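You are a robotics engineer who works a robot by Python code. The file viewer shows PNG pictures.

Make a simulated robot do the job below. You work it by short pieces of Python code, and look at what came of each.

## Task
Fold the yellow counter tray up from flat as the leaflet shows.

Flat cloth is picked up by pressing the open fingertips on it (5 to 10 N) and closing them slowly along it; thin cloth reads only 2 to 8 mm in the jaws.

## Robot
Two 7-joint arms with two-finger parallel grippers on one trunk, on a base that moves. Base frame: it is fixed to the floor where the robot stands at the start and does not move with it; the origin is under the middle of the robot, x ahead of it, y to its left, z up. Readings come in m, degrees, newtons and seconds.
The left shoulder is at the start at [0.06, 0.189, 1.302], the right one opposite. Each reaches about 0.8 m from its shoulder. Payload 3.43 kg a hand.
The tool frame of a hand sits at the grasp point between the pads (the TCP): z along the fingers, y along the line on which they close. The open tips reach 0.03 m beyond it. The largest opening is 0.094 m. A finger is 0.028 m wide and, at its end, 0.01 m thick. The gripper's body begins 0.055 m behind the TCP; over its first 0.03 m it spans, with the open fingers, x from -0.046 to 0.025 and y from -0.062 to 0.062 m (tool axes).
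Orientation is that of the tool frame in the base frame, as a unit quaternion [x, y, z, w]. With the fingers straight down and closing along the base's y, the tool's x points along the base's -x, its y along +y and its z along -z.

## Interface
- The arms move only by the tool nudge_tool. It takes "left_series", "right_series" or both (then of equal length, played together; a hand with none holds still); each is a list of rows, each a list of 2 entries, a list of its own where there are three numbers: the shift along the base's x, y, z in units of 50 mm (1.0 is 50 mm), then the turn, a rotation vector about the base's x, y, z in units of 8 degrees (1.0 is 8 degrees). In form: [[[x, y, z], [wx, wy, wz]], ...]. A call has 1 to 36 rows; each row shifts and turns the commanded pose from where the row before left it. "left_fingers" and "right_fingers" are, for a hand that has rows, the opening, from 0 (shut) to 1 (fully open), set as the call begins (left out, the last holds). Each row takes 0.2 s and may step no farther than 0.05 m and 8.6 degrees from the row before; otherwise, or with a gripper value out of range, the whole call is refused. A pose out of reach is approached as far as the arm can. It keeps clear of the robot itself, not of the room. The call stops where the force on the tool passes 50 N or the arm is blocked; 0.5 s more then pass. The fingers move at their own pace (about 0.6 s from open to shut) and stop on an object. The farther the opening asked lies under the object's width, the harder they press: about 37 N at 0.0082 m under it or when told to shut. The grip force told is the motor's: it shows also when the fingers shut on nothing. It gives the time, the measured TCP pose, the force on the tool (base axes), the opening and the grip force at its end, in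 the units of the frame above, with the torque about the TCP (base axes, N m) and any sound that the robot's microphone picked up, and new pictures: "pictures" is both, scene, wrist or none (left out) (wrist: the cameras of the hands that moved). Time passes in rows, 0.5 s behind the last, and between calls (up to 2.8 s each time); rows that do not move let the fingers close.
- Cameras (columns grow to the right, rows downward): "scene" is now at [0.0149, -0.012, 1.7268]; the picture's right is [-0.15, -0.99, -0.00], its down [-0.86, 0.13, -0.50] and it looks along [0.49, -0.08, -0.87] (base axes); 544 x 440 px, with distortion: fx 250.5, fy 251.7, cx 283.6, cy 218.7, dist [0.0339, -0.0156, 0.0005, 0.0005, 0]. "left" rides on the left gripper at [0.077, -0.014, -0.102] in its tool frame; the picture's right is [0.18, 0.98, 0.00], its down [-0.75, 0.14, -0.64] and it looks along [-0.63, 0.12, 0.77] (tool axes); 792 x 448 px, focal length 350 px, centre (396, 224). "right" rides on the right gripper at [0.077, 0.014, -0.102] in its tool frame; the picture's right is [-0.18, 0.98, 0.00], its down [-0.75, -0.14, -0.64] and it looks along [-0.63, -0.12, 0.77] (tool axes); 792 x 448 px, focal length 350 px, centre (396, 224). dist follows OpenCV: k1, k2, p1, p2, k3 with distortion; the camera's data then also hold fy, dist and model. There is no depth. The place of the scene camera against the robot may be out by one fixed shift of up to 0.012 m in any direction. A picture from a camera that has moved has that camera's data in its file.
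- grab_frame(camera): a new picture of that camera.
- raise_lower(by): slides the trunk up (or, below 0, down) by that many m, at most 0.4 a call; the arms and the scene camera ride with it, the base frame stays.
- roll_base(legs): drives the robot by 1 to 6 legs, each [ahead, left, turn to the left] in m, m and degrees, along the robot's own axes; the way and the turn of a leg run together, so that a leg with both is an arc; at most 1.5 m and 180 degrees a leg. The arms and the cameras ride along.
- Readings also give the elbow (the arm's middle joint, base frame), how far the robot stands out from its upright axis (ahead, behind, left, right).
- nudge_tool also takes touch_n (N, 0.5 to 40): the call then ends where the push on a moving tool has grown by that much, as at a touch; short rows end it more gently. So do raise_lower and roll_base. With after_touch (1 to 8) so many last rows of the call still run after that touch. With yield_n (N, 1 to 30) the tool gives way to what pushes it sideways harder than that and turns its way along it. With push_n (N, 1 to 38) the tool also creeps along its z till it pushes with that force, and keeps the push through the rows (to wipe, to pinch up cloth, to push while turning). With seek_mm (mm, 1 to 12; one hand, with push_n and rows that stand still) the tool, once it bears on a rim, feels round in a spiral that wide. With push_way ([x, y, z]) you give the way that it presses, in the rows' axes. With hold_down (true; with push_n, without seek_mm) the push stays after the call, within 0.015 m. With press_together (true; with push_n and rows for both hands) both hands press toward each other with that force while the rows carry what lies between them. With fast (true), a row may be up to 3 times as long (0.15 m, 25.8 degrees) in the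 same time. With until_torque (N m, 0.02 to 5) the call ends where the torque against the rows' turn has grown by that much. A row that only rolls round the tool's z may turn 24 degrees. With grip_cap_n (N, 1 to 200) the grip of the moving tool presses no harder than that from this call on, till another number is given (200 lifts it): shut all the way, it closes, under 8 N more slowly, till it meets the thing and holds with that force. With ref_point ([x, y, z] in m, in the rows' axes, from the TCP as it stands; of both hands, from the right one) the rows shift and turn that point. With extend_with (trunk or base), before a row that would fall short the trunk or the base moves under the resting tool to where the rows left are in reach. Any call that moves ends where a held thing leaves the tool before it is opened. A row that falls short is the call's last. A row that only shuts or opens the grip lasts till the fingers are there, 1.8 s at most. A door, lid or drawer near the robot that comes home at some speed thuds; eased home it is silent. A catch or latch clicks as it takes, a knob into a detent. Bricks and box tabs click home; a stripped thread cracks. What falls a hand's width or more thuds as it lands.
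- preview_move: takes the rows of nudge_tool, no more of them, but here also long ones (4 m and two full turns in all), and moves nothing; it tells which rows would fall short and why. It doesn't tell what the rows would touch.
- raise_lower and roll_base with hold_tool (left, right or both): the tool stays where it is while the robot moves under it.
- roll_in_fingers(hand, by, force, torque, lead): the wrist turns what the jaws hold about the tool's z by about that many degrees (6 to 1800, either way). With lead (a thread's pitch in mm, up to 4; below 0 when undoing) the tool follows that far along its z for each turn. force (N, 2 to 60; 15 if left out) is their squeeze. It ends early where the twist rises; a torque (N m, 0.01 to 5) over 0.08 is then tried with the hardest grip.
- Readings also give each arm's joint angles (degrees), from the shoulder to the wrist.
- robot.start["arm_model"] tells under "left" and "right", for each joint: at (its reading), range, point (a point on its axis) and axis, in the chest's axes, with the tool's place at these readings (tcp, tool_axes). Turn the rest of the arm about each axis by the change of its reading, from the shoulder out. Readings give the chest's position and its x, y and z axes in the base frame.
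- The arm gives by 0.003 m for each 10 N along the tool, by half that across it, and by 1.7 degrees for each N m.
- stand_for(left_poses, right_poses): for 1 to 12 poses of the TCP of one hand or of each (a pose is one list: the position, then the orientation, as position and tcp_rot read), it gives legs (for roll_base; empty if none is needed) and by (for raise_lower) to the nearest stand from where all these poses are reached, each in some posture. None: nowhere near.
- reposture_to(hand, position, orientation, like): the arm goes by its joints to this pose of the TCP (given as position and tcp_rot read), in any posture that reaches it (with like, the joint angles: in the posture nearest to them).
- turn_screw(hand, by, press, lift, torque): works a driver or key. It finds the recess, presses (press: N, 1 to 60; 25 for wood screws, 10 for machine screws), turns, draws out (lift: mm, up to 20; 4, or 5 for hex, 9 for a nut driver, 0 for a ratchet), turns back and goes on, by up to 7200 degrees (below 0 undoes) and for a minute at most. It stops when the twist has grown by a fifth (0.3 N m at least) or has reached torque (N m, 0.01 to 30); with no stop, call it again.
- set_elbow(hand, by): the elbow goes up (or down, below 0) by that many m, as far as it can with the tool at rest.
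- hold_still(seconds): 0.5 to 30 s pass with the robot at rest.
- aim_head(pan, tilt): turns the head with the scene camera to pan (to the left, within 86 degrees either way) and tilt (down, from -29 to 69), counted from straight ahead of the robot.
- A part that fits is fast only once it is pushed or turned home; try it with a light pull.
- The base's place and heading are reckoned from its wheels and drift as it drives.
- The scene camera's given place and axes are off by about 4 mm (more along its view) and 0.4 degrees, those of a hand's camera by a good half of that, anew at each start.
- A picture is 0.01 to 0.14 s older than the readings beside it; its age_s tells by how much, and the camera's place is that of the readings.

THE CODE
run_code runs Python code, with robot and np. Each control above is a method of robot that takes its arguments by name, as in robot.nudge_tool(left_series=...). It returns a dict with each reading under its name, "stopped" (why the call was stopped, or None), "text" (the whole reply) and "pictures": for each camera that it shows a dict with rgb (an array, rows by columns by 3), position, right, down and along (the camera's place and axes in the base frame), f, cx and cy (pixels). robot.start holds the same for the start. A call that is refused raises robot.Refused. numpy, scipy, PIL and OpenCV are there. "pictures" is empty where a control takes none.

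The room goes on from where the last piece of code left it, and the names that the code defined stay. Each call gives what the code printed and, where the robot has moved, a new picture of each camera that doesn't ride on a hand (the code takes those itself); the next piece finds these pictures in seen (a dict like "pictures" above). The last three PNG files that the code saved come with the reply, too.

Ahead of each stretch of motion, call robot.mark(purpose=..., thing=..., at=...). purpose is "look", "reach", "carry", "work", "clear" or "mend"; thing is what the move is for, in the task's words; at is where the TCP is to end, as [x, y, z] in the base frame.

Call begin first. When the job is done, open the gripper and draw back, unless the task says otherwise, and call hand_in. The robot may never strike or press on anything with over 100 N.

Request:
begin()

```text
The code runs in /workdir/runs/start0.
time: 0.0
left_position: [0.3992, 0.1084, 1.0432]
left_tcp_rot: [0.0, 1.0, 0.0, 0.0]
left_force: [-0.2, -0.5, -0.3]
left_torque: [0.01, 0.01, 0.02]
left_gripper_width: 0.0938
left_gripper_force: 0.0
left_joint angles: [-13.3, 29.8, 28.1, 104.5, 0.0, 17.6, 13.3]
left_elbow: [0.2857, 0.1357, 1.4948]
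right_position: [0.3351, -0.2448, 1.054]
right_tcp_rot: [0.0, 1.0, -0.001, 0.0]
right_force: [0.1, -0.6, -0.3]
right_torque: [-0.01, 0.0, -0.01]
right_gripper_width: 0.0939
right_gripper_force: 0.0
right_joint angles: [11.3, 25.9, 22.7, 124.6, 0.0, 6.8, -11.3]
right_elbow: [0.2676, -0.2333, 1.5228]
trunk travel left (down, up): [-0.874, 0.116]
robot x, y, heading: [0.0025, 0.0019, -0.1]
stands out: [0.447, 0.23, 0.267, 0.306]
chest position: [0.0021, -0.0015, 1.3026]
chest axes: [[1.0, 0.0, -0.0016], [0.0, 1.0, 0.0005], [0.0016, -0.0005, 1.0]]
head pan, tilt: [-8.8, 60.2]
at 0 s; pictures: scene
```

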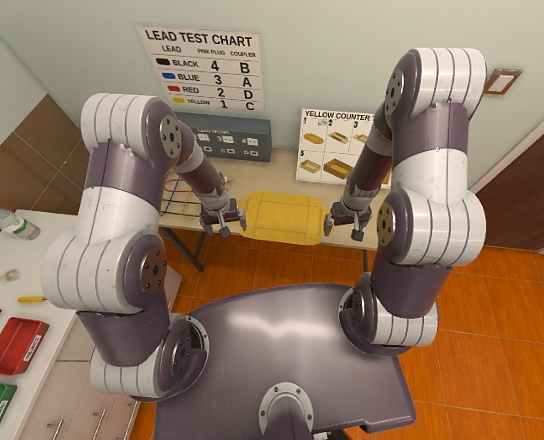

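```python
from PIL import Image
import cv2
print(robot.start.keys())
print(robot.start['arm_model'])
P={}
for c in ['scene','left','right']:
    r=robot.grab_frame(camera=c)
    p=r['pictures'][c]; P[c]=p
    print(c,{k:v for k,v in p.items() if k!='rgb'})
im=Image.fromarray(P['scene']['rgb']).crop((150,80,420,280)).resize((1350,1000),Image.LANCZOS); im.save('a.png')
Image.fromarray(P['left']['rgb']).save('l.png');Image.fromarray(P['right']['rgb']).save('r.png')
```

```text
dict_keys(['stopped', 'text', 'time', 'left_position', 'left_tcp_rot', 'left_force', 'left_torque', 'left_gripper_width', 'left_gripper_force', 'left_joint angles', 'left_elbow', 'right_position', 'right_tcp_rot', 'right_force', 'right_torque', 'right_gripper_width', 'right_gripper_force', 'right_joint angles', 'right_elbow', 'trunk travel left (down, up)', 'robot x, y, heading', 'stands out', 'chest position', 'chest axes', 'head pan, tilt', 'pictures', 'arm_model'])
{'left': {'at': [-13.32, 29.83, 28.07, 104.46, -0.03, 17.6, 13.34], 'range': [[-129.0, 129.0], [-18.0, 155.0], [-26.0, 95.0], [2.0, 147.0], [-164.0, 164.0], [-115.0, 55.0], [-172.0, 172.0]], 'point': [[0.0581, 0.1894, -0.0996], [0.0579, 0.1894, 0.0004], [0.1346, 0.1713, 0.1383], [0.2833, 0.1361, 0.1935], [0.3411, 0.1224, 0.1216], [0.3956, 0.1095, -0.0536], [0.3957, 0.1094, -0.1236]], 'axis': [[-0.0016, 0.0005, 1.0], [0.2304, 0.9731, -0.0001], [0.2304, 0.9731, -0.0001], [0.2304, 0.9731, -0.0001], [-0.2963, 0.0702, 0.9525], [0.2308, 0.973, 0.0001], [-0.0023, 0.0005, 1.0]], 'slides': [False, False, False, False, False, False, False], 'tcp': [0.396, 0.1094, -0.2586], 'tool_axes': [[-1.0, 0.0, -0.0023], [0.0, 1.0, -0.0005], [0.0023, -0.0005, -1.0]]}, 'right': {'at': [11.34, 25.9, 22.71, 124.59, -0.02, 6.76, -11.33], 'range': [[-129.0, 129.0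], [-18.0, 155.0], [-26.0, 95.0], [2.0, 147.0], [-164.0, 164.0], [-115.0, 55.0], [-172.0, 172.0]], 'point': [[0.0581, -0.1883, -0.0994], [0.0579, -0.1882, 0.0006], [0.1257, -0.2018, 0.1435], [0.2648, -0.2297, 0.2227], [0.3088, -0.2385, 0.1409], [0.3304, -0.2429, -0.0417], [0.3306, -0.2429, -0.1117]], 'axis': [[0.0016, -0.0005, -1.0], [0.1967, 0.9805, -0.0001], [0.1967, 0.9805, -0.0001], [0.1967, 0.9805, -0.0001], [0.1177, -0.0237, -0.9928], [0.1963, 0.9805, -0.0002], [0.0023, -0.0006, -1.0]], 'slides': [False, False, False, False, False, False, False], 'tcp': [0.3309, -0.243, -0.2467], 'tool_axes': [[-1.0, -0.0001, -0.0023], [-0.0001, 1.0, -0.0006], [0.0023, -0.0006, -1.0]]}}
scene {'position': array([ 0.0149, -0.012 ,  1.7268]), 'right': array([-1.534e-01, -9.882e-01, -2.000e-04]), 'down': array([-0.8585,  0.1334, -0.4952]), 'along': array([ 0.4894, -0.0758, -0.8688]), 'f': 250.5, 'cx': 283.6, 'cy': 218.7, 'fy': 251.7, 'dist': array([ 0.0339, -0.0156,  0.0005,  0.0005,  0.    ]), 'model': 'radial', 'age_s': 0.112}
left {'position': array([0.322 , 0.0958, 1.1437]), 'right': array([-1.852e-01,  9.827e-01,  2.000e-04]), 'down': array([0.7538, 0.142 , 0.6416]), 'along': array([ 0.6304,  0.119 , -0.7671]), 'f': 349.6, 'cx': 396.0, 'cy': 224.0, 'age_s': 0.122}
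right {'position': array([ 0.2565, -0.2294,  1.1559]), 'right': array([1.839e-01, 9.829e-01, 8.000e-04]), 'down': array([ 0.754 , -0.1416,  0.6415]), 'along': array([ 0.6307, -0.1174, -0.7672]), 'f': 349.6, 'cx': 396.0, 'cy': 224.0, 'age_s': 0.117}
at 0 s; pictures: a.png, l.png, r.png
```

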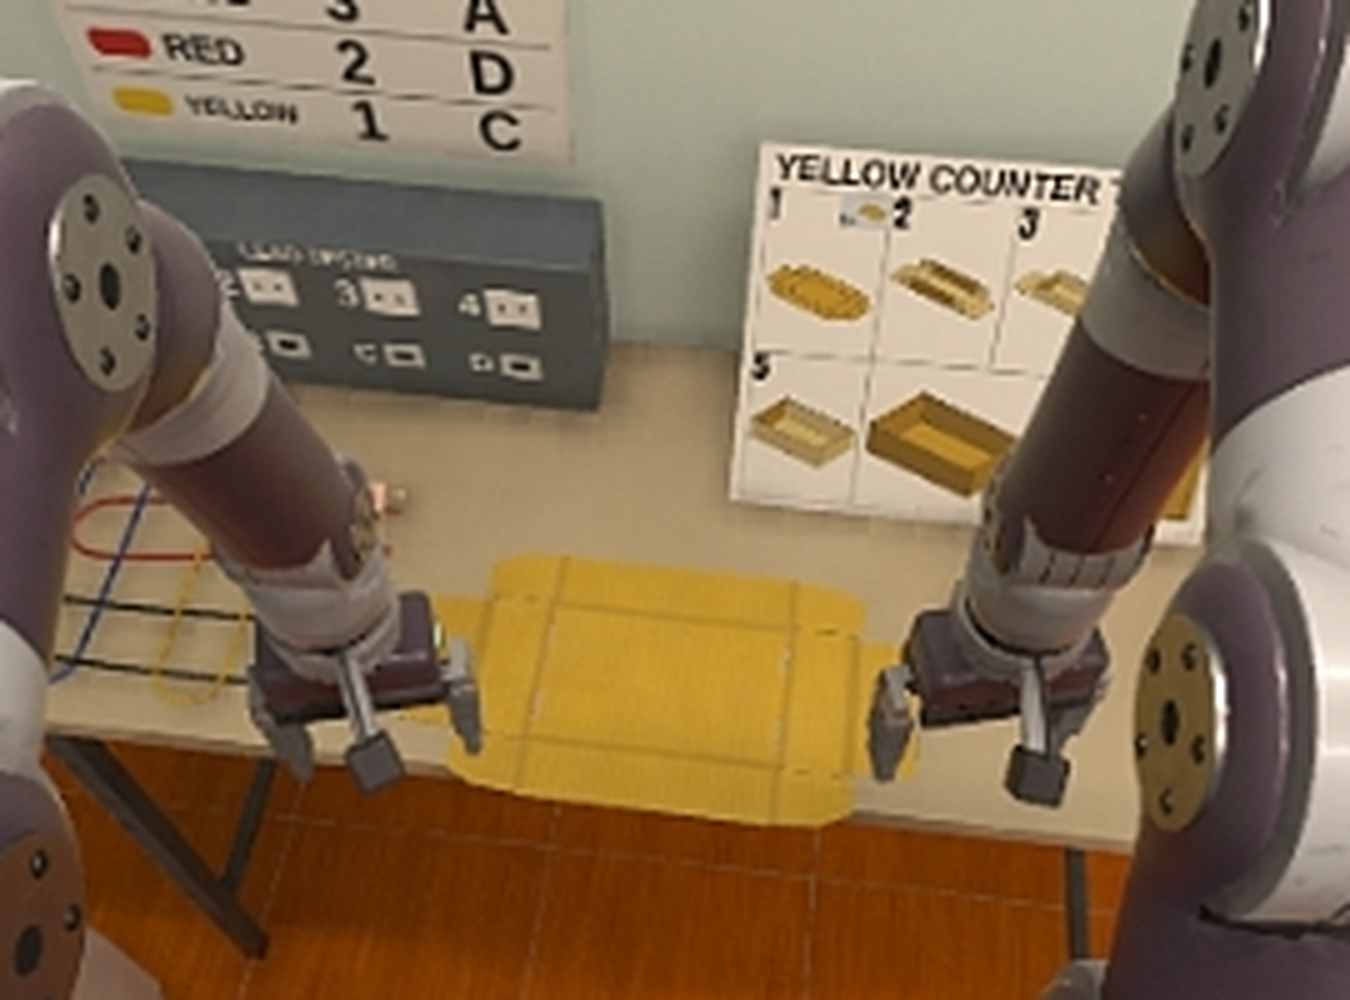

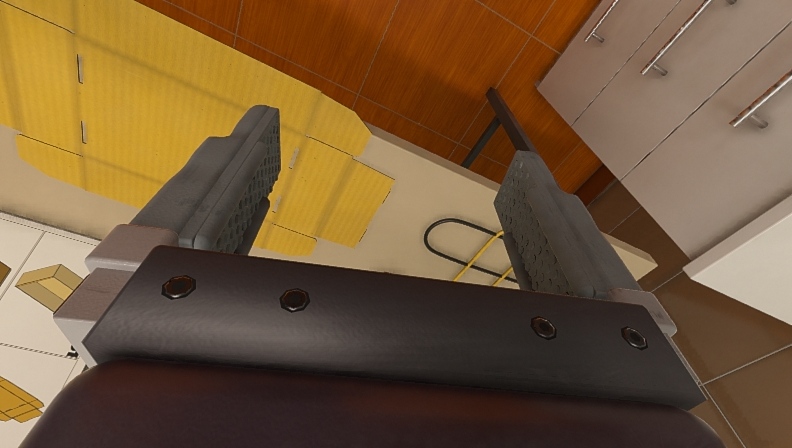

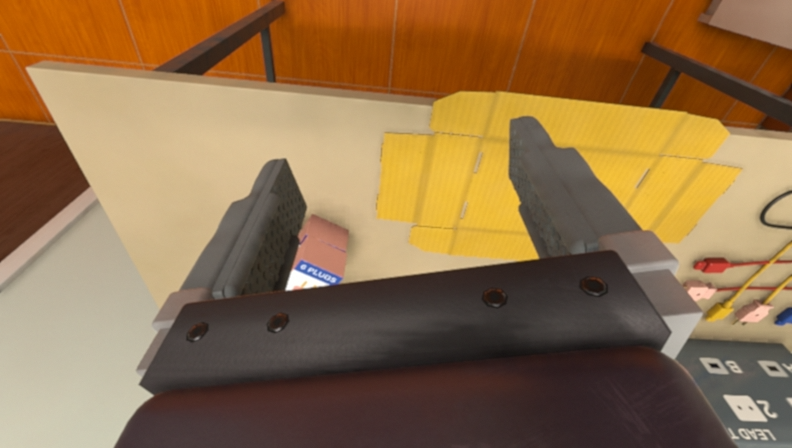

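```python
from scipy.spatial.transform import Rotation as R
def ray(p,u,v):
    f=p['f'];fy=p.get('fy',f)
    if 'dist' in p:
        K=np.array([[f,0,p['cx']],[0,fy,p['cy']],[0,0,1]])
        x,y=cv2.undistortPoints(np.array([[[u,v]]],float),K,np.array(p['dist']))[0,0]
    else: x,y=(u-p['cx'])/f,(v-p['cy'])/fy
    d=x*np.array(p['right'])+y*np.array(p['down'])+np.array(p['along'])
    return np.array(p['position']),d/np.linalg.norm(d)
def onz(p,u,v,z):
    o,d=ray(p,u,v); return o+d*(z-o[2])/d[2]
def proj(p,X):
    X=np.atleast_2d(X)-np.array(p['position'])
    c=np.stack([X@np.array(p['right']),X@np.array(p['down']),X@np.array(p['along'])],1)
    f=p['f'];fy=p.get('fy',f)
    K=np.array([[f,0,p['cx']],[0,fy,p['cy']],[0,0,1]])
    uv,_=cv2.projectPoints(c,np.zeros(3),np.zeros(3),K,np.array(p.get('dist',np.zeros(5)),float))
    return uv[:,0]
def tri(obs):
    A=np.zeros((3,3));b=np.zeros(3);rs=[]
    for p,u,v in obs:
        o,d=ray(p,u,v);M=np.eye(3)-np.outer(d,d);A+=M;b+=M@o;rs.append((M,o))
    X=np.linalg.solve(A,b)
    return X,[round(float(np.linalg.norm(M@(X-o))),4) for M,o in rs]
def zoom(p,box,s,name,grid=20):
    rgb=p['rgb'] if isinstance(p,dict) else p
    x0,y0,x1,y1=box
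    im=cv2.resize(np.ascontiguousarray(rgb[y0:y1,x0:x1]),None,fx=s,fy=s,interpolation=cv2.INTER_CUBIC)
    if grid:
        for u in range((x0//grid+1)*grid,x1,grid):
            X=int((u-x0+.5)*s);cv2.line(im,(X,0),(X,8),(0,255,255),1);cv2.putText(im,str(u),(X-12,20),0,.4,(0,255,255),1)
        for v in range((y0//grid+1)*grid,y1,grid):
            Y=int((v-y0+.5)*s);cv2.line(im,(0,Y),(8,Y),(0,255,255),1);cv2.putText(im,str(v),(10,Y+4),0,.4,(0,255,255),1)
    Image.fromarray(im).save(name)
def avg(cam,n=5):
    ps=[robot.grab_frame(camera=cam)['pictures'][cam] for i in range(n)]
    p=dict(ps[-1]);p['rgb']=np.mean([q['rgb'].astype(float) for q in ps],0).round().astype(np.uint8);return p
P0={c:avg(c,4) for c in ['scene','left','right']}
zoom(P0['scene'],(290,100,400,200),10,'a.png')
zoom(P0['left'],(0,0,420,280),3,'l.png')
zoom(P0['right'],(360,70,780,290),3,'r.png')
```

```text
at 0 s; pictures: a.png, l.png, r.png
```

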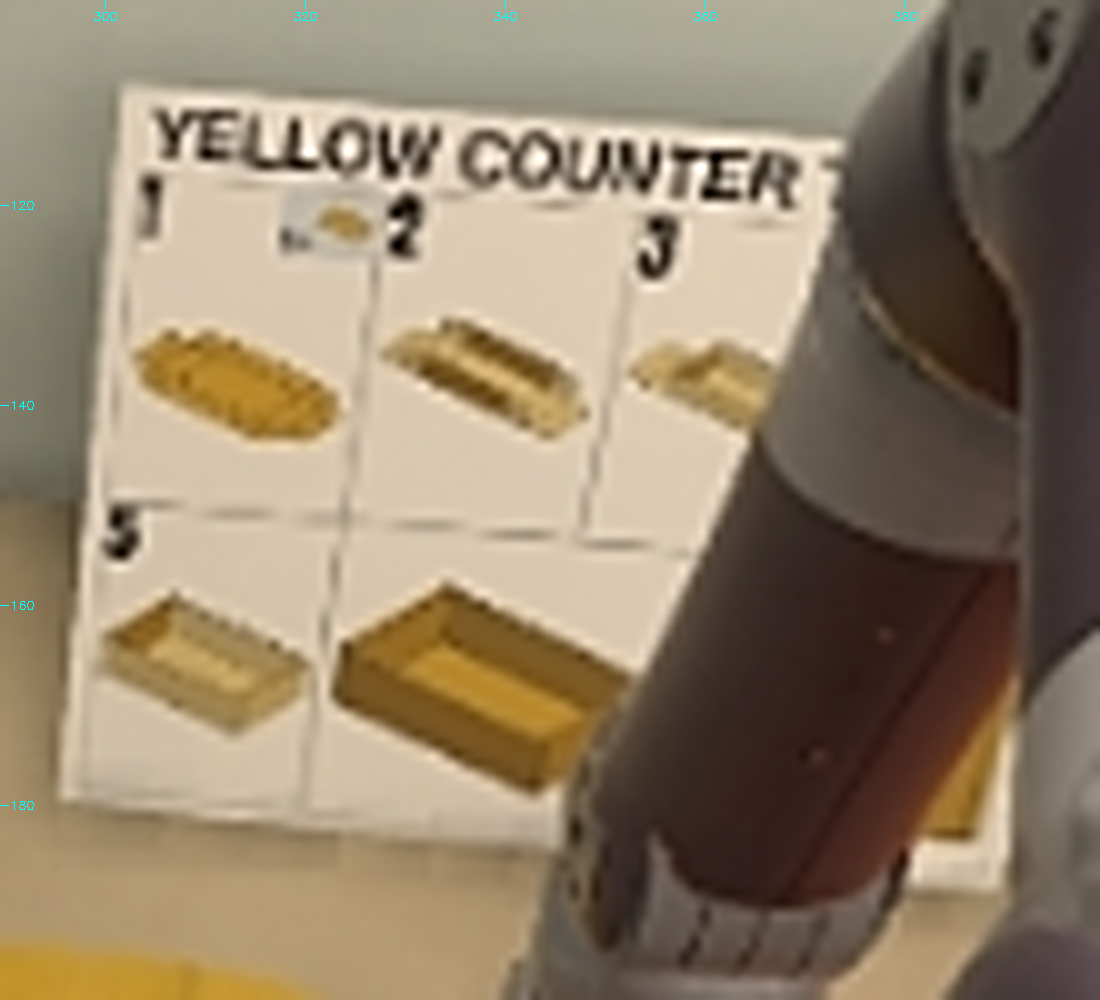

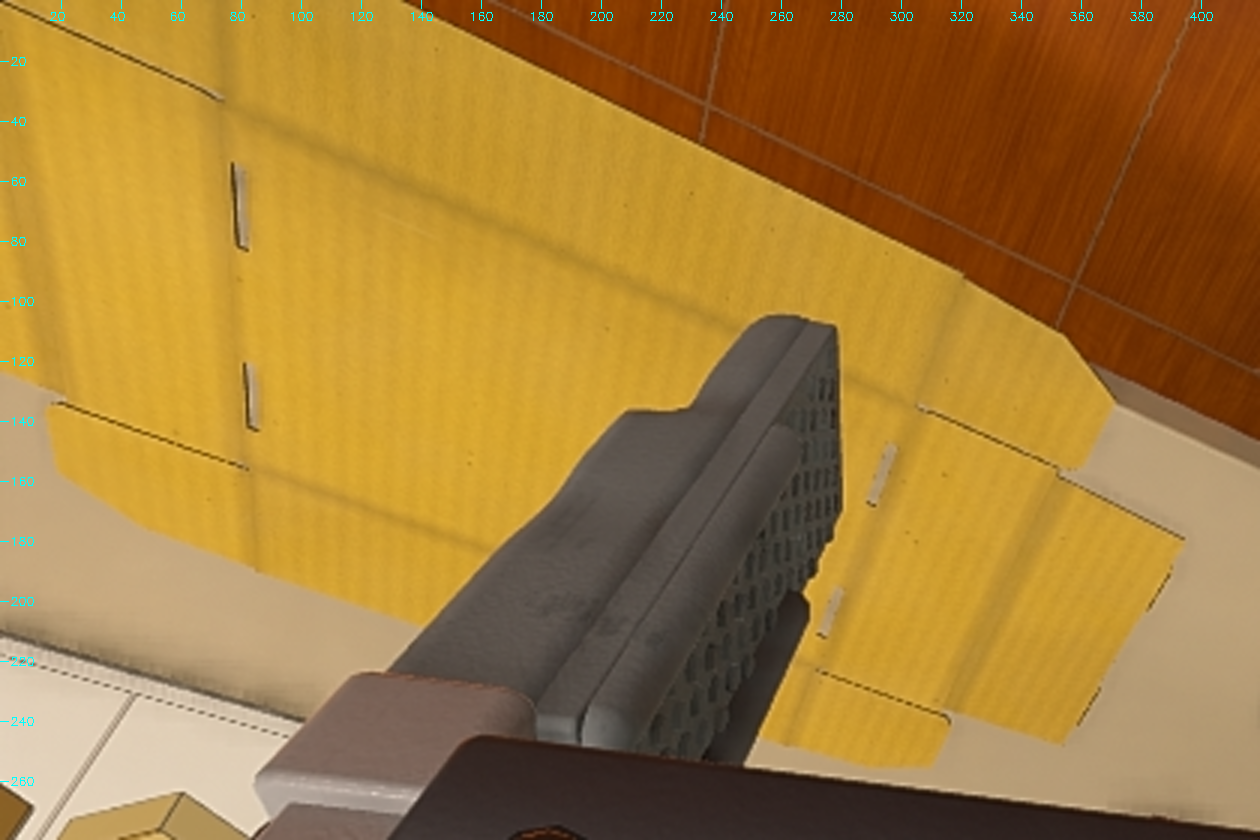

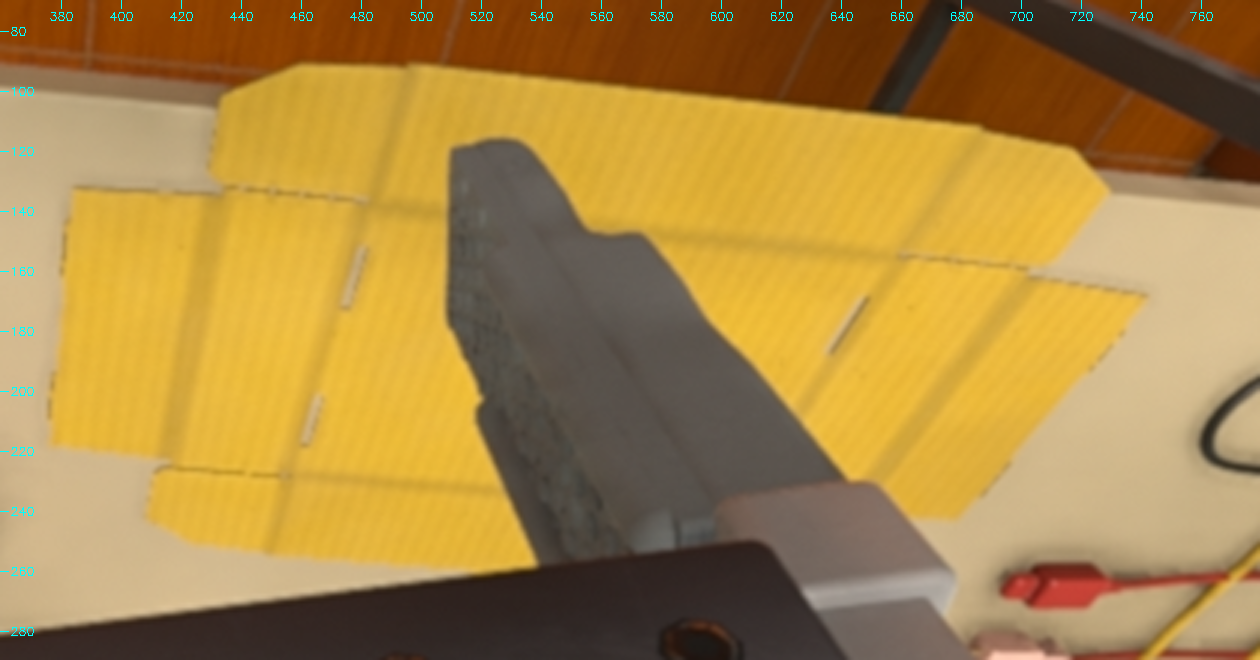

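```python
L=lambda x,y:(P0['left'],(x+.5)/3-.5,(y+.5)/3-.5)
Rr=lambda x,y:(P0['right'],360+(x+.5)/3-.5,70+(y+.5)/3-.5)
np.set_printoptions(precision=4,suppress=True,linewidth=160)
F={'baseNL':[L(918,407),Rr(901,256)],'baseNR':[L(222,98),Rr(367,201)],'baseFR':[L(248,468),Rr(288,476)],
'innerLN':[L(1186,539),Rr(1148,295)],'innerLF':[L(1063,745),Rr(958,519)],'wallNL':[L(963,272),Rr(981,127)],
'earNL1':[L(1062,333),Rr(1074,147)],'earNL2':[L(1116,403),Rr(1111,189)],'slotRN':[L(240,207),Rr(355,278)],'slotRF':[L(252,397),Rr(312,421)],'slotLN':[L(881,475),Rr(848,325)]}
for k,o in F.items(): print(k,*tri(o))
def ortho(p,z,x0=.25,x1=.75,y0=-.40,y1=.30,s=2000):
    xs=np.arange(x1,x0,-1/s);ys=np.arange(y1,y0,-1/s)
    X,Y=np.meshgrid(xs,ys,indexing='ij')
    pts=np.stack([X.ravel(),Y.ravel(),np.full(X.size,z)],1)
    c=(pts-np.array(p['position']))@np.array([p['right'],p['down'],p['along']]).T
    x=c[:,0]/c[:,2];y=c[:,1]/c[:,2]
    if 'dist' in p:
        k1,k2,p1,p2,k3=p['dist'];r2=x*x+y*y;g=1+k1*r2+k2*r2*r2
        x,y=x*g+2*p1*x*y+p2*(r2+2*x*x),y*g+p1*(r2+2*y*y)+2*p2*x*y
    u=(p['f']*x+p['cx']).reshape(X.shape).astype(np.float32);v=(p.get('fy',p['f'])*y+p['cy']).reshape(X.shape).astype(np.float32)
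    u[(c[:,2]<=0).reshape(X.shape)]=-10
    im=cv2.remap(p['rgb'],u,v,cv2.INTER_CUBIC)
    for xx in np.arange(np.ceil(x0*20)/20,x1,.05):
        r=int((x1-xx)*s);cv2.putText(im,'%.2f'%xx,(0,r+4),0,.45,(0,255,255),1)
        for yy in np.arange(np.ceil(y0*20)/20,y1,.05):
            cv2.drawMarker(im,(int((y1-yy)*s),r),(0,0,255),cv2.MARKER_CROSS,6)
    for yy in np.arange(np.ceil(y0*20)/20,y1,.05): cv2.putText(im,'%.2f'%yy,(int((y1-yy)*s)-18,12),0,.45,(0,255,255),1)
    return im
```

```text
baseNL [0.5041 0.032  0.798 ] [0.0009, 0.0009]
baseNR [ 0.4413 -0.1684  0.8025] [0.001, 0.001]
baseFR [ 0.5703 -0.2068  0.8017] [0.0004, 0.0004]
innerLN [0.5433 0.1361 0.7942] [0.001, 0.001]
innerLF [0.6607 0.101  0.7954] [0.0004, 0.0004]
wallNL [0.4544 0.0451 0.7976] [0.0017, 0.0017]
earNL1 [0.4681 0.0792 0.7986] [0.0014, 0.0014]
earNL2 [0.4902 0.1009 0.7964] [0.0008, 0.0008]
slotRN [ 0.4724 -0.174   0.8034] [0.0006, 0.0006]
slotRF [ 0.5398 -0.1944  0.8026] [0.0001, 0.0001]
slotLN [0.5331 0.0195 0.7991] [0.0005, 0.0005]
at 0 s; pictures: none, as the robot has not moved
```

```python
for c in P0: Image.fromarray(ortho(P0[c],0.80,.25,.85,-.45,.30,1800)).save(c+'.png')
```

```text
at 0 s; pictures: scene.png, left.png, right.png
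```

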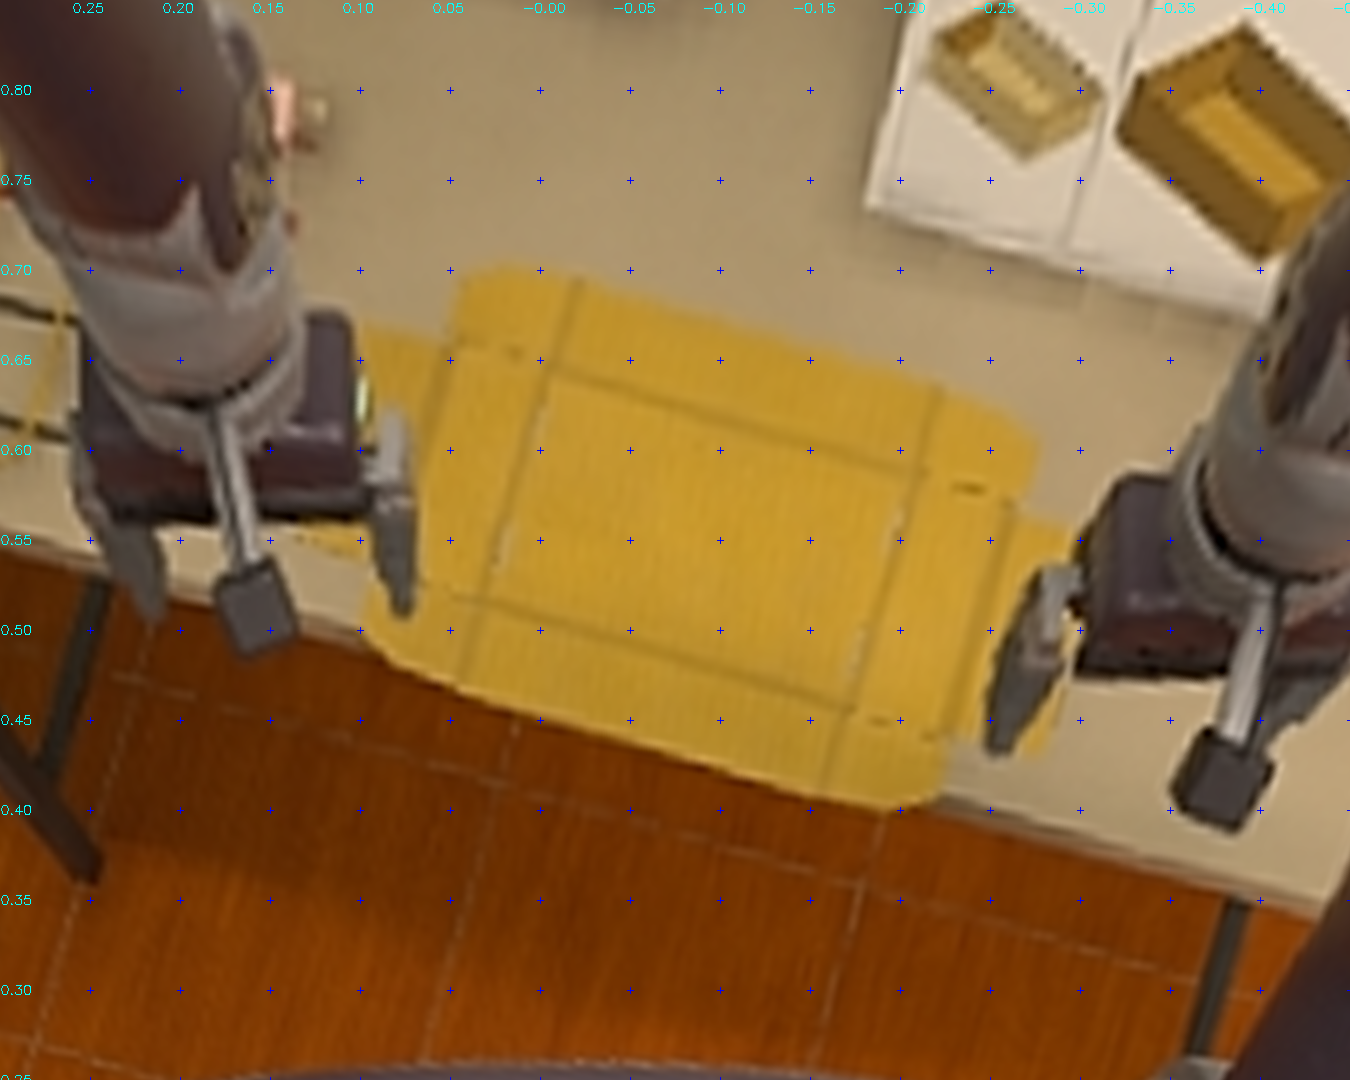

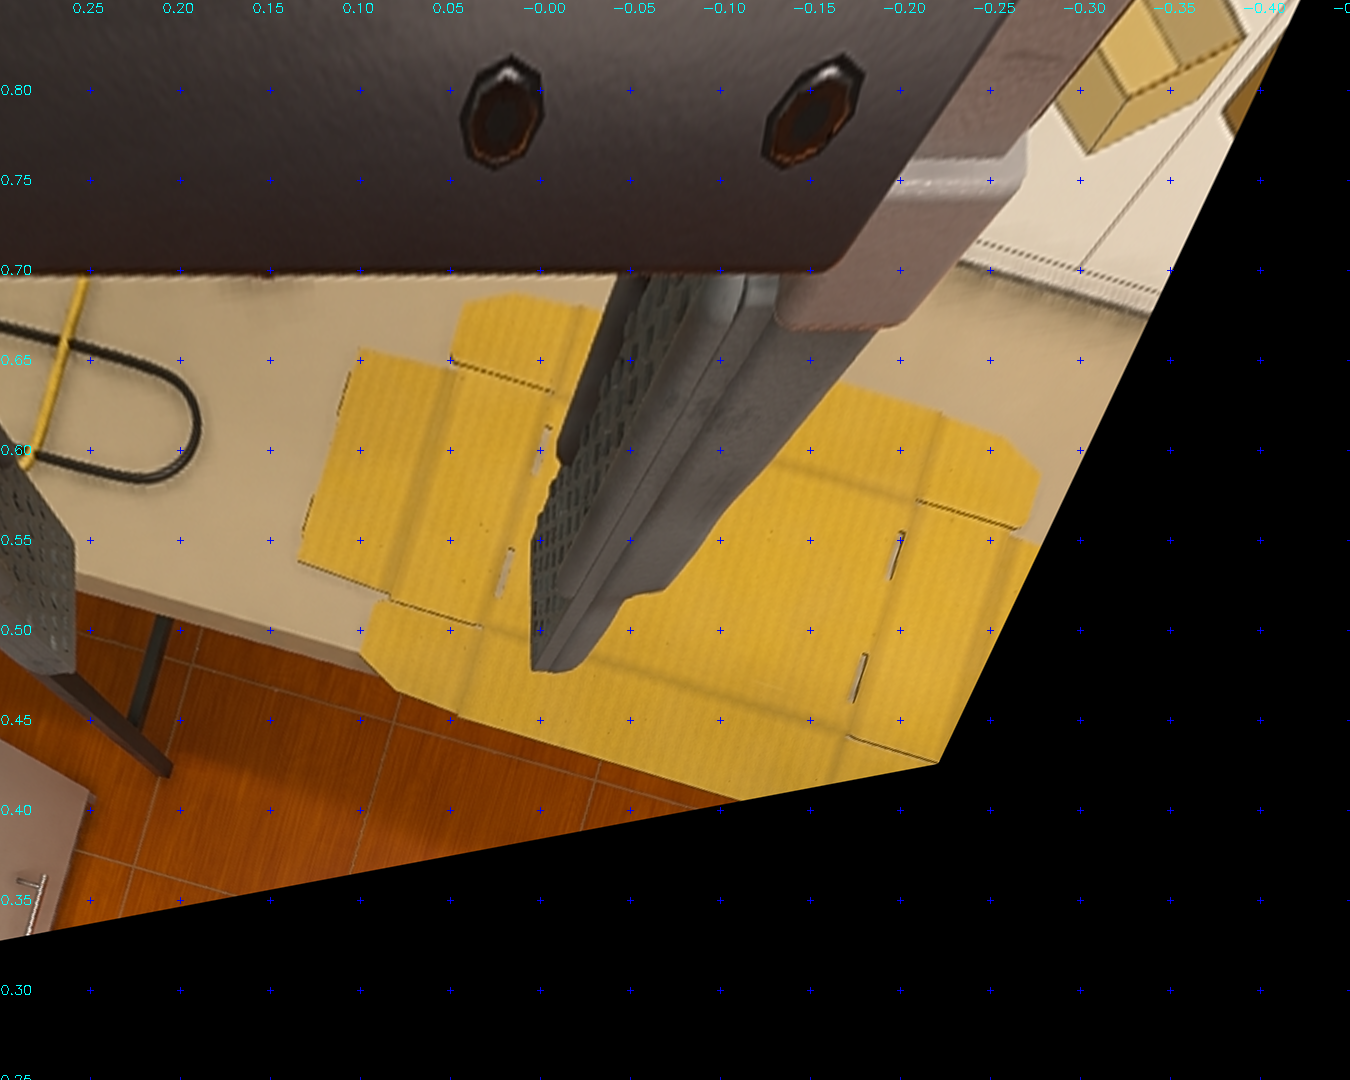

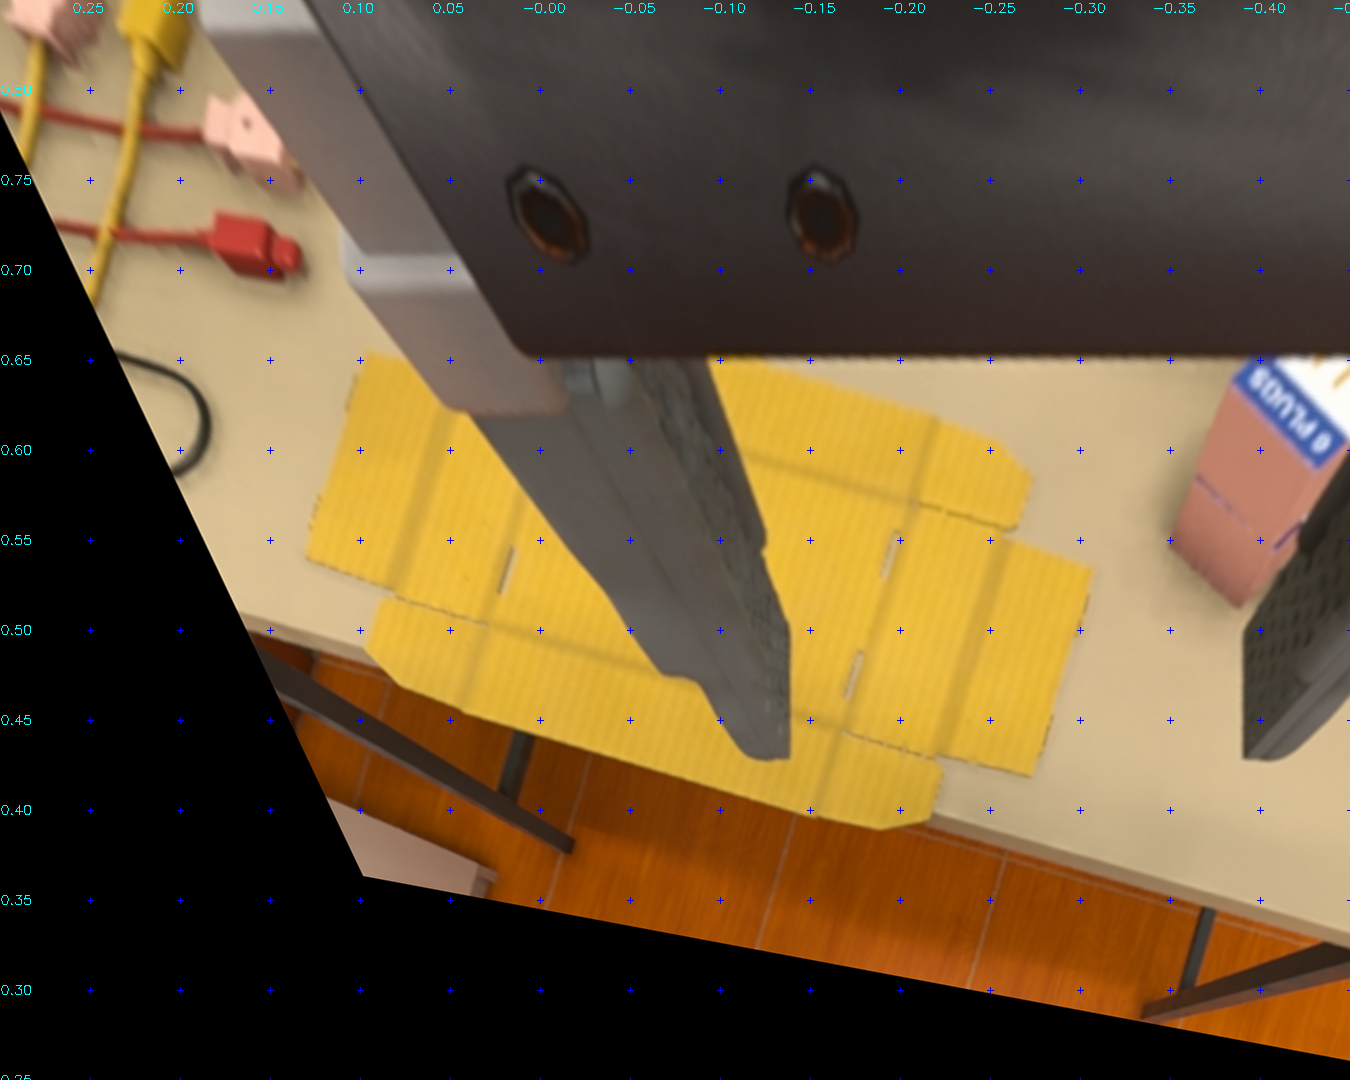

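```python
zoom(P0['left'],(120,90,300,270),6,'a.png')
zoom(P0['left'],(480,135,680,315),6,'b.png')
zoom(P0['scene'],(0,0,544,440),2.5,'c.png',40)
for n,uv in {'legL':(202,270),'cab1':(181,284),'cab2':(170,310)}.items(): print(n,onz(P0['scene'],*uv,0))
print(onz(P0['left'],537,85,0.1),onz(P0['left'],490,90,0.03),onz(P0['right'],280,3,0.03),onz(P0['right'],645,47,0.03))
print(tri([(P0['left'],490,90),(P0['right'],645,47)]))
```

```text
legL [0.6653 0.4723 0.    ]
cab1 [ 0.5881  0.6131 -0.    ]
cab2 [0.4274 0.6748 0.    ]
[0.5834 0.5644 0.1   ] [0.6427 0.4573 0.03  ] [ 0.3458 -0.5692  0.03  ] [0.6484 0.4456 0.03  ]
(array([ 0.658 ,  0.4694, -0.0092]), [0.004, 0.004])
at 0 s; pictures: a.png, b.png, c.png
```

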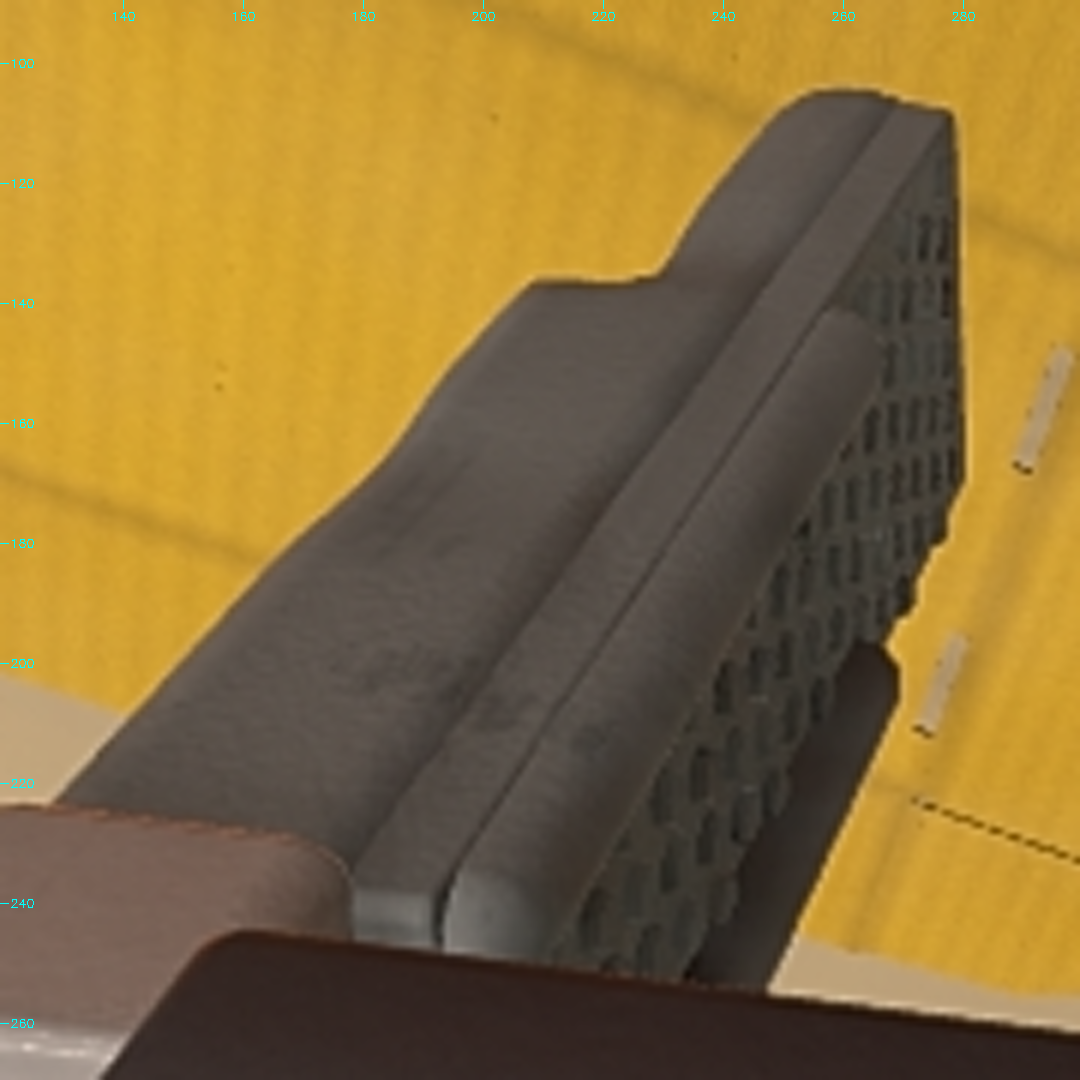

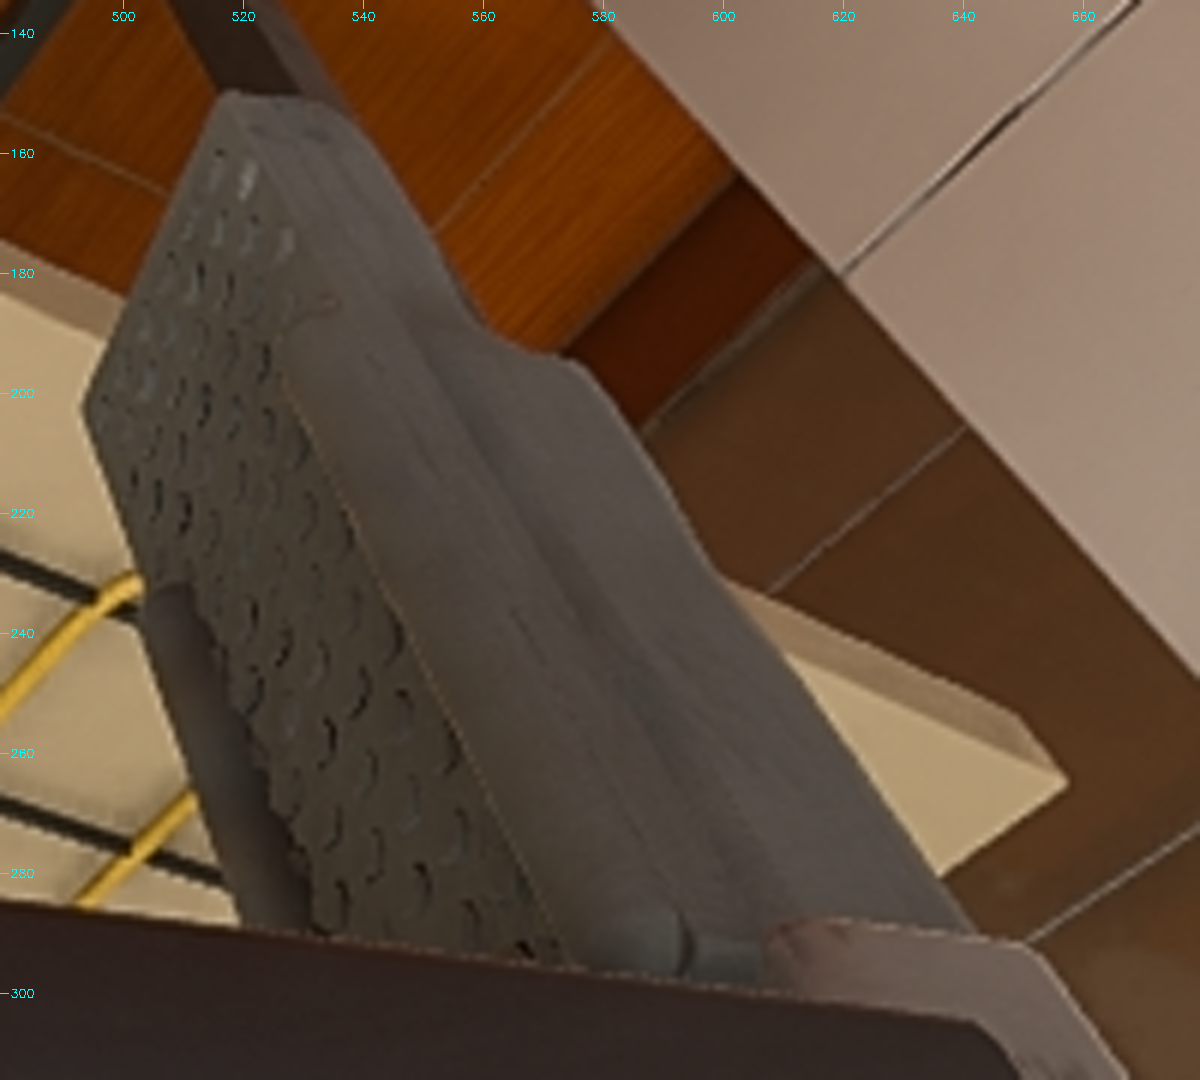

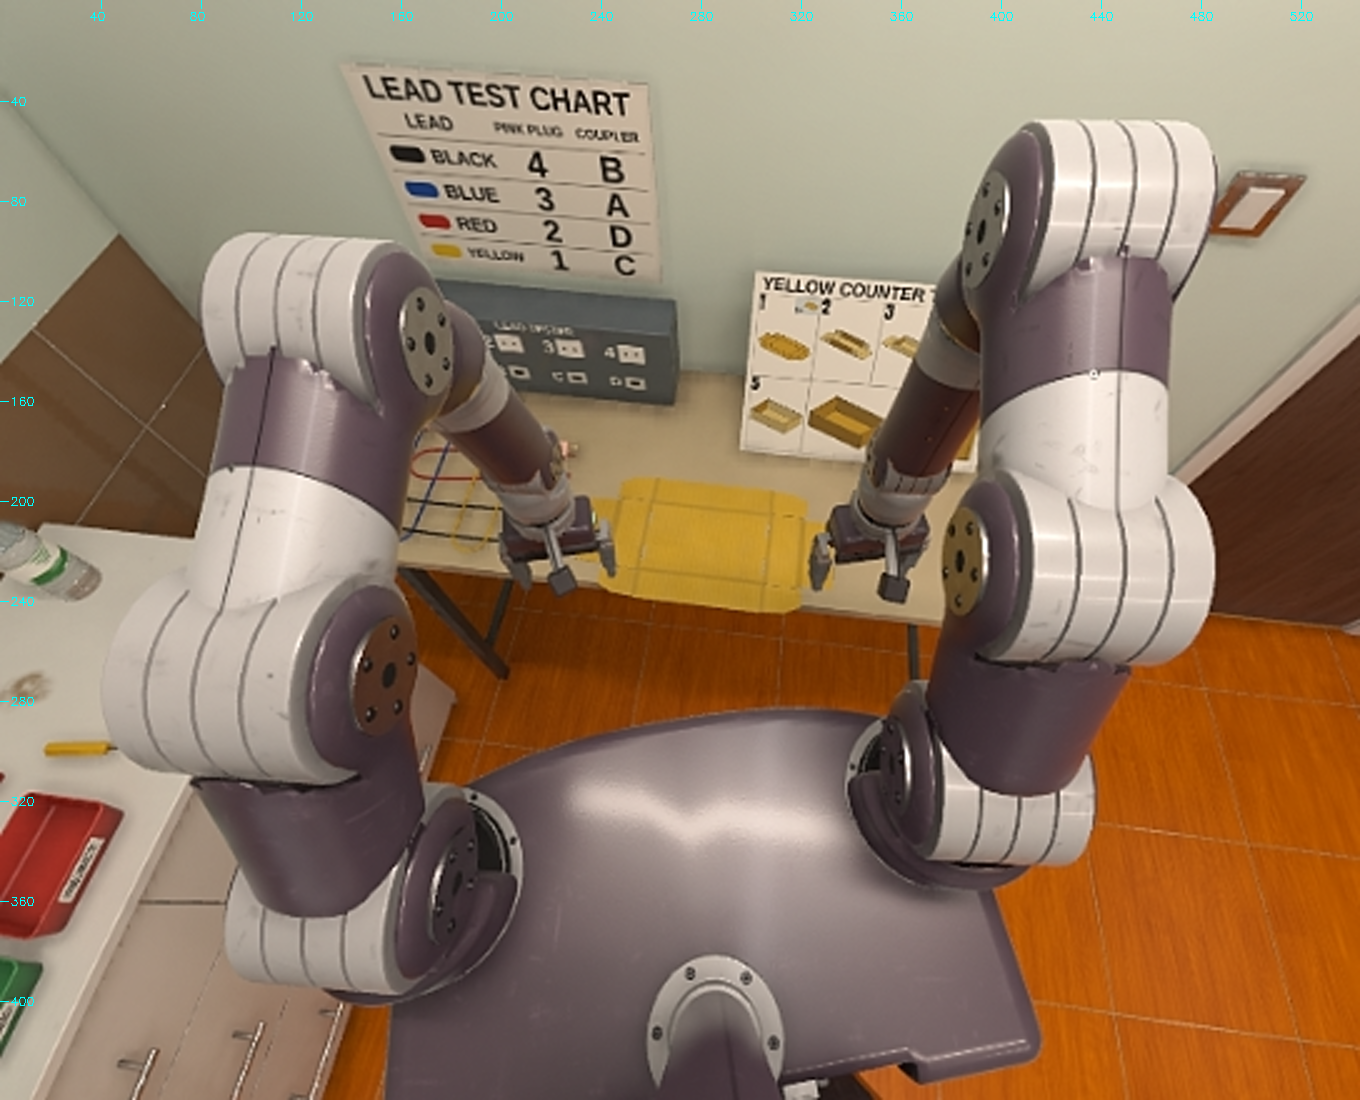

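```python
S=robot.start
def TR(r,h): return np.array(r[h+'_position']),R.from_quat(r[h+'_tcp_rot'])
r0=robot.grab_frame(camera='left'); print(r0.keys())
pL,RL=TR(S,'left')
def tool_hit(u,v,ax,val):
    o,d=ray(P0['left'],u,v);o=RL.inv().apply(o-pL);d=RL.inv().apply(d)
    return o+d*(val-o[ax])/d[ax]
A=lambda x,y:(120+(x+.5)/6-.5,90+(y+.5)/6-.5)
B=lambda x,y:(480+(x+.5)/6-.5,135+(y+.5)/6-.5)
for q in [(950,108),(966,485),(835,305),(440,900)]: print('padA',tool_hit(*A(*q),1,-.047))
for q in [(225,92),(82,408)]: print('padB',tool_hit(*B(*q),1,.047))
for q in [(950,108),(830,90),(780,112),(660,275),(535,282),(380,465),(60,800),(835,305),(440,900)]: print('side',tool_hit(*A(*q),0,.014))
from scipy.optimize import least_squares
AM=S['arm_model']
def fk(h,q):
    m=AM[h];Rt=R.identity();t=np.zeros(3);pts=[]
    for i in range(7):
        p=np.array(m['point'][i]);a=np.array(m['axis'][i])
        pts.append(Rt.apply(p)+t)
        Ri=R.from_rotvec(a/np.linalg.norm(a)*np.radians(q[i]-m['at'][i]))
        t=Rt.apply(p-Ri.apply(p))+t;Rt=Rt*Ri
    return Rt.apply(m['tcp'])+t,Rt*R.from_matrix(np.array(m['tool_axes']).T),np.array(pts)
def ik(h,p,Rm,q0=None):
    m=AM[h];rg=np.array(m['range'],float);q0=np.array(m['at'] if q0 is None else q0,float)
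    def f(q):
        a,b,_=fk(h,q);return np.r_[(a-p)*1000,np.degrees((b*Rm.inv()).as_rotvec())*3,(q-q0)*.003]
    s=least_squares(f,np.clip(q0,rg[:,0]+.1,rg[:,1]-.1),bounds=(rg[:,0],rg[:,1]))
    return s.x,np.linalg.norm(s.fun[:6])
DOWN=R.from_quat([0,1,0,0])
Rz=lambda a:R.from_euler('z',a,degrees=True);Rx=lambda a:R.from_euler('x',a,degrees=True);Ry=lambda a:R.from_euler('y',a,degrees=True)
for D,zc in [(.42,1.15),(.45,1.10),(.42,1.22)]:
  print(D,zc)
  for nm,p,Rm in [('near',(-.075,-.04,.83),Rz(90)*DOWN),('far',(.08,-.04,.83),Rz(90)*DOWN),('end',(0,-.18,.83),DOWN),('endtilt',(0,-.2,.83),Rx(45)*Rz(90)*DOWN),('high',(0,-.12,.96),Rz(90)*DOWN),('intilt',(0,-.07,.83),Rx(-20)*Rz(90)*DOWN)]:
    q,e=ik('right',np.array(p)+[D,0,-zc],Rm);print(nm,q.round(0),round(e,1))
```

```text
dict_keys(['stopped', 'text', 'taken', 'pictures'])
padA [ 0.0188 -0.047   0.0292]
padA [-0.01   -0.047   0.0305]
padA [ 0.0174 -0.047   0.0048]
padA [ 0.0176 -0.047  -0.0435]
padB [0.0208 0.047  0.0249]
padB [-0.0056  0.047   0.0248]
side [ 0.014  -0.0498  0.0398]
side [ 0.014  -0.0576  0.0392]
side [ 0.014  -0.0594  0.0346]
side [ 0.014  -0.0587  0.0109]
side [ 0.014  -0.0643  0.0078]
side [ 0.014  -0.0638 -0.0117]
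side [ 0.014  -0.0644 -0.0373]
side [ 0.014  -0.049   0.0108]
side [ 0.014  -0.0491 -0.04  ]
0.42 1.15
near [-27.  42.  24. 109.   1.   5. -63.] 0.0
far [-19.  61.   8.  80.   0.  30. -72.] 0.0
end [ -1.  47.  19. 103.   0.  11.   1.] 0.0
endtilt [  23.   64.    9.   95. -123.  -51.   14.] 0.0
high [-11.  29.  13. 110.   0.  29. -79.] 0.0
intilt [-28.  54.  15.  93. -34.  33. -31.] 0.0
0.45 1.1
near [-25.  37.  18. 109.   0.  15. -65.] 0.0
far [-17.  59.   5.  76.   0.  40. -73.] 0.0
end [ -1.  43.  15. 101.   0.  22.   1.] 0.0
endtilt [  22.   59.    7.   94. -127.  -55.   23.] 0.0
high [-10.  28.   8. 104.   0.  40. -80.] 0.0
intilt [-26.  51.  10.  91. -29.  40. -40.] 0.0
0.42 1.22
near [-27.  53.  28.  99. -26.  -0. -37.] 0.0
far [-19.  72.   8.  73.   0.  27. -72.] 0.0
end [-1. 59. 20. 95.  0.  6.  1.] 0.0
endtilt [  23.   77.    8.   86. -121.  -49.   11.] 0.0
high [-11.  38.  16. 106.   0.  19. -79.] 0.0
intilt [-28.  66.  16.  84. -38.  29. -27.] 0.0
at 0 s; pictures: none, as the robot has not moved
```

```python
def st(r,hs=('left','right')):
    global last
    last=r
    print('t',r['time'],'stopped:',r['stopped'])
    for h in hs: print(h,r[h+'_position'],r[h+'_tcp_rot'],'F',r[h+'_force'],'T',r[h+'_torque'],'w',r[h+'_gripper_width'],r[h+'_gripper_force'])
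robot.mark(purpose='reach',thing='yellow counter tray (flat blank)',at=[0.386,-0.298,1.054])
r=robot.roll_base(legs=[[0.127,0.05,-16.6]]);print(r['text']);last=r
P1={c:avg(c,4) for c in ['scene','left','right']}
zoom(P1['scene'],(235,105,375,225),9,'a.png')
Image.fromarray(P1['left']['rgb']).save('l.png');Image.fromarray(P1['right']['rgb']).save('r.png')
```

```text
time: 1.9
left_position: [0.5472, 0.0217, 1.0411]
left_tcp_rot: [0.141, 0.99, 0.001, -0.001]
left_force: [-0.1, 0.4, -0.3]
left_torque: [0.03, -0.01, 0.02]
left_gripper_width: 0.0938
left_gripper_force: 0.1
left_joint angles: [-13.3, 29.8, 28.1, 104.5, -0.1, 17.7, 13.4]
left_elbow: [0.4442, 0.0783, 1.4962]
right_position: [0.3855, -0.2982, 1.0543]
right_tcp_rot: [0.142, 0.99, 0.0, -0.001]
right_force: [-0.3, 0.1, 0.2]
right_torque: [-0.02, 0.02, 0.02]
right_gripper_width: 0.0939
right_gripper_force: 0.0
right_joint angles: [11.4, 25.9, 22.7, 124.6, 0.1, 6.8, -11.5]
right_elbow: [0.3232, -0.2675, 1.5225]
trunk travel left (down, up): [-0.874, 0.116]
robot x, y, heading: [0.1296, 0.0315, -16.2]
stands out: [0.448, 0.258, 0.267, 0.306]
chest position: [0.1342, 0.0278, 1.3015]
chest axes: [[0.9598, -0.2806, -0.002], [0.2806, 0.9598, 0.0004], [0.0018, -0.001, 1.0]]
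head pan, tilt: [-8.8, 60.2]
at 2 s; pictures: scene, a.png, l.png, r.png
```

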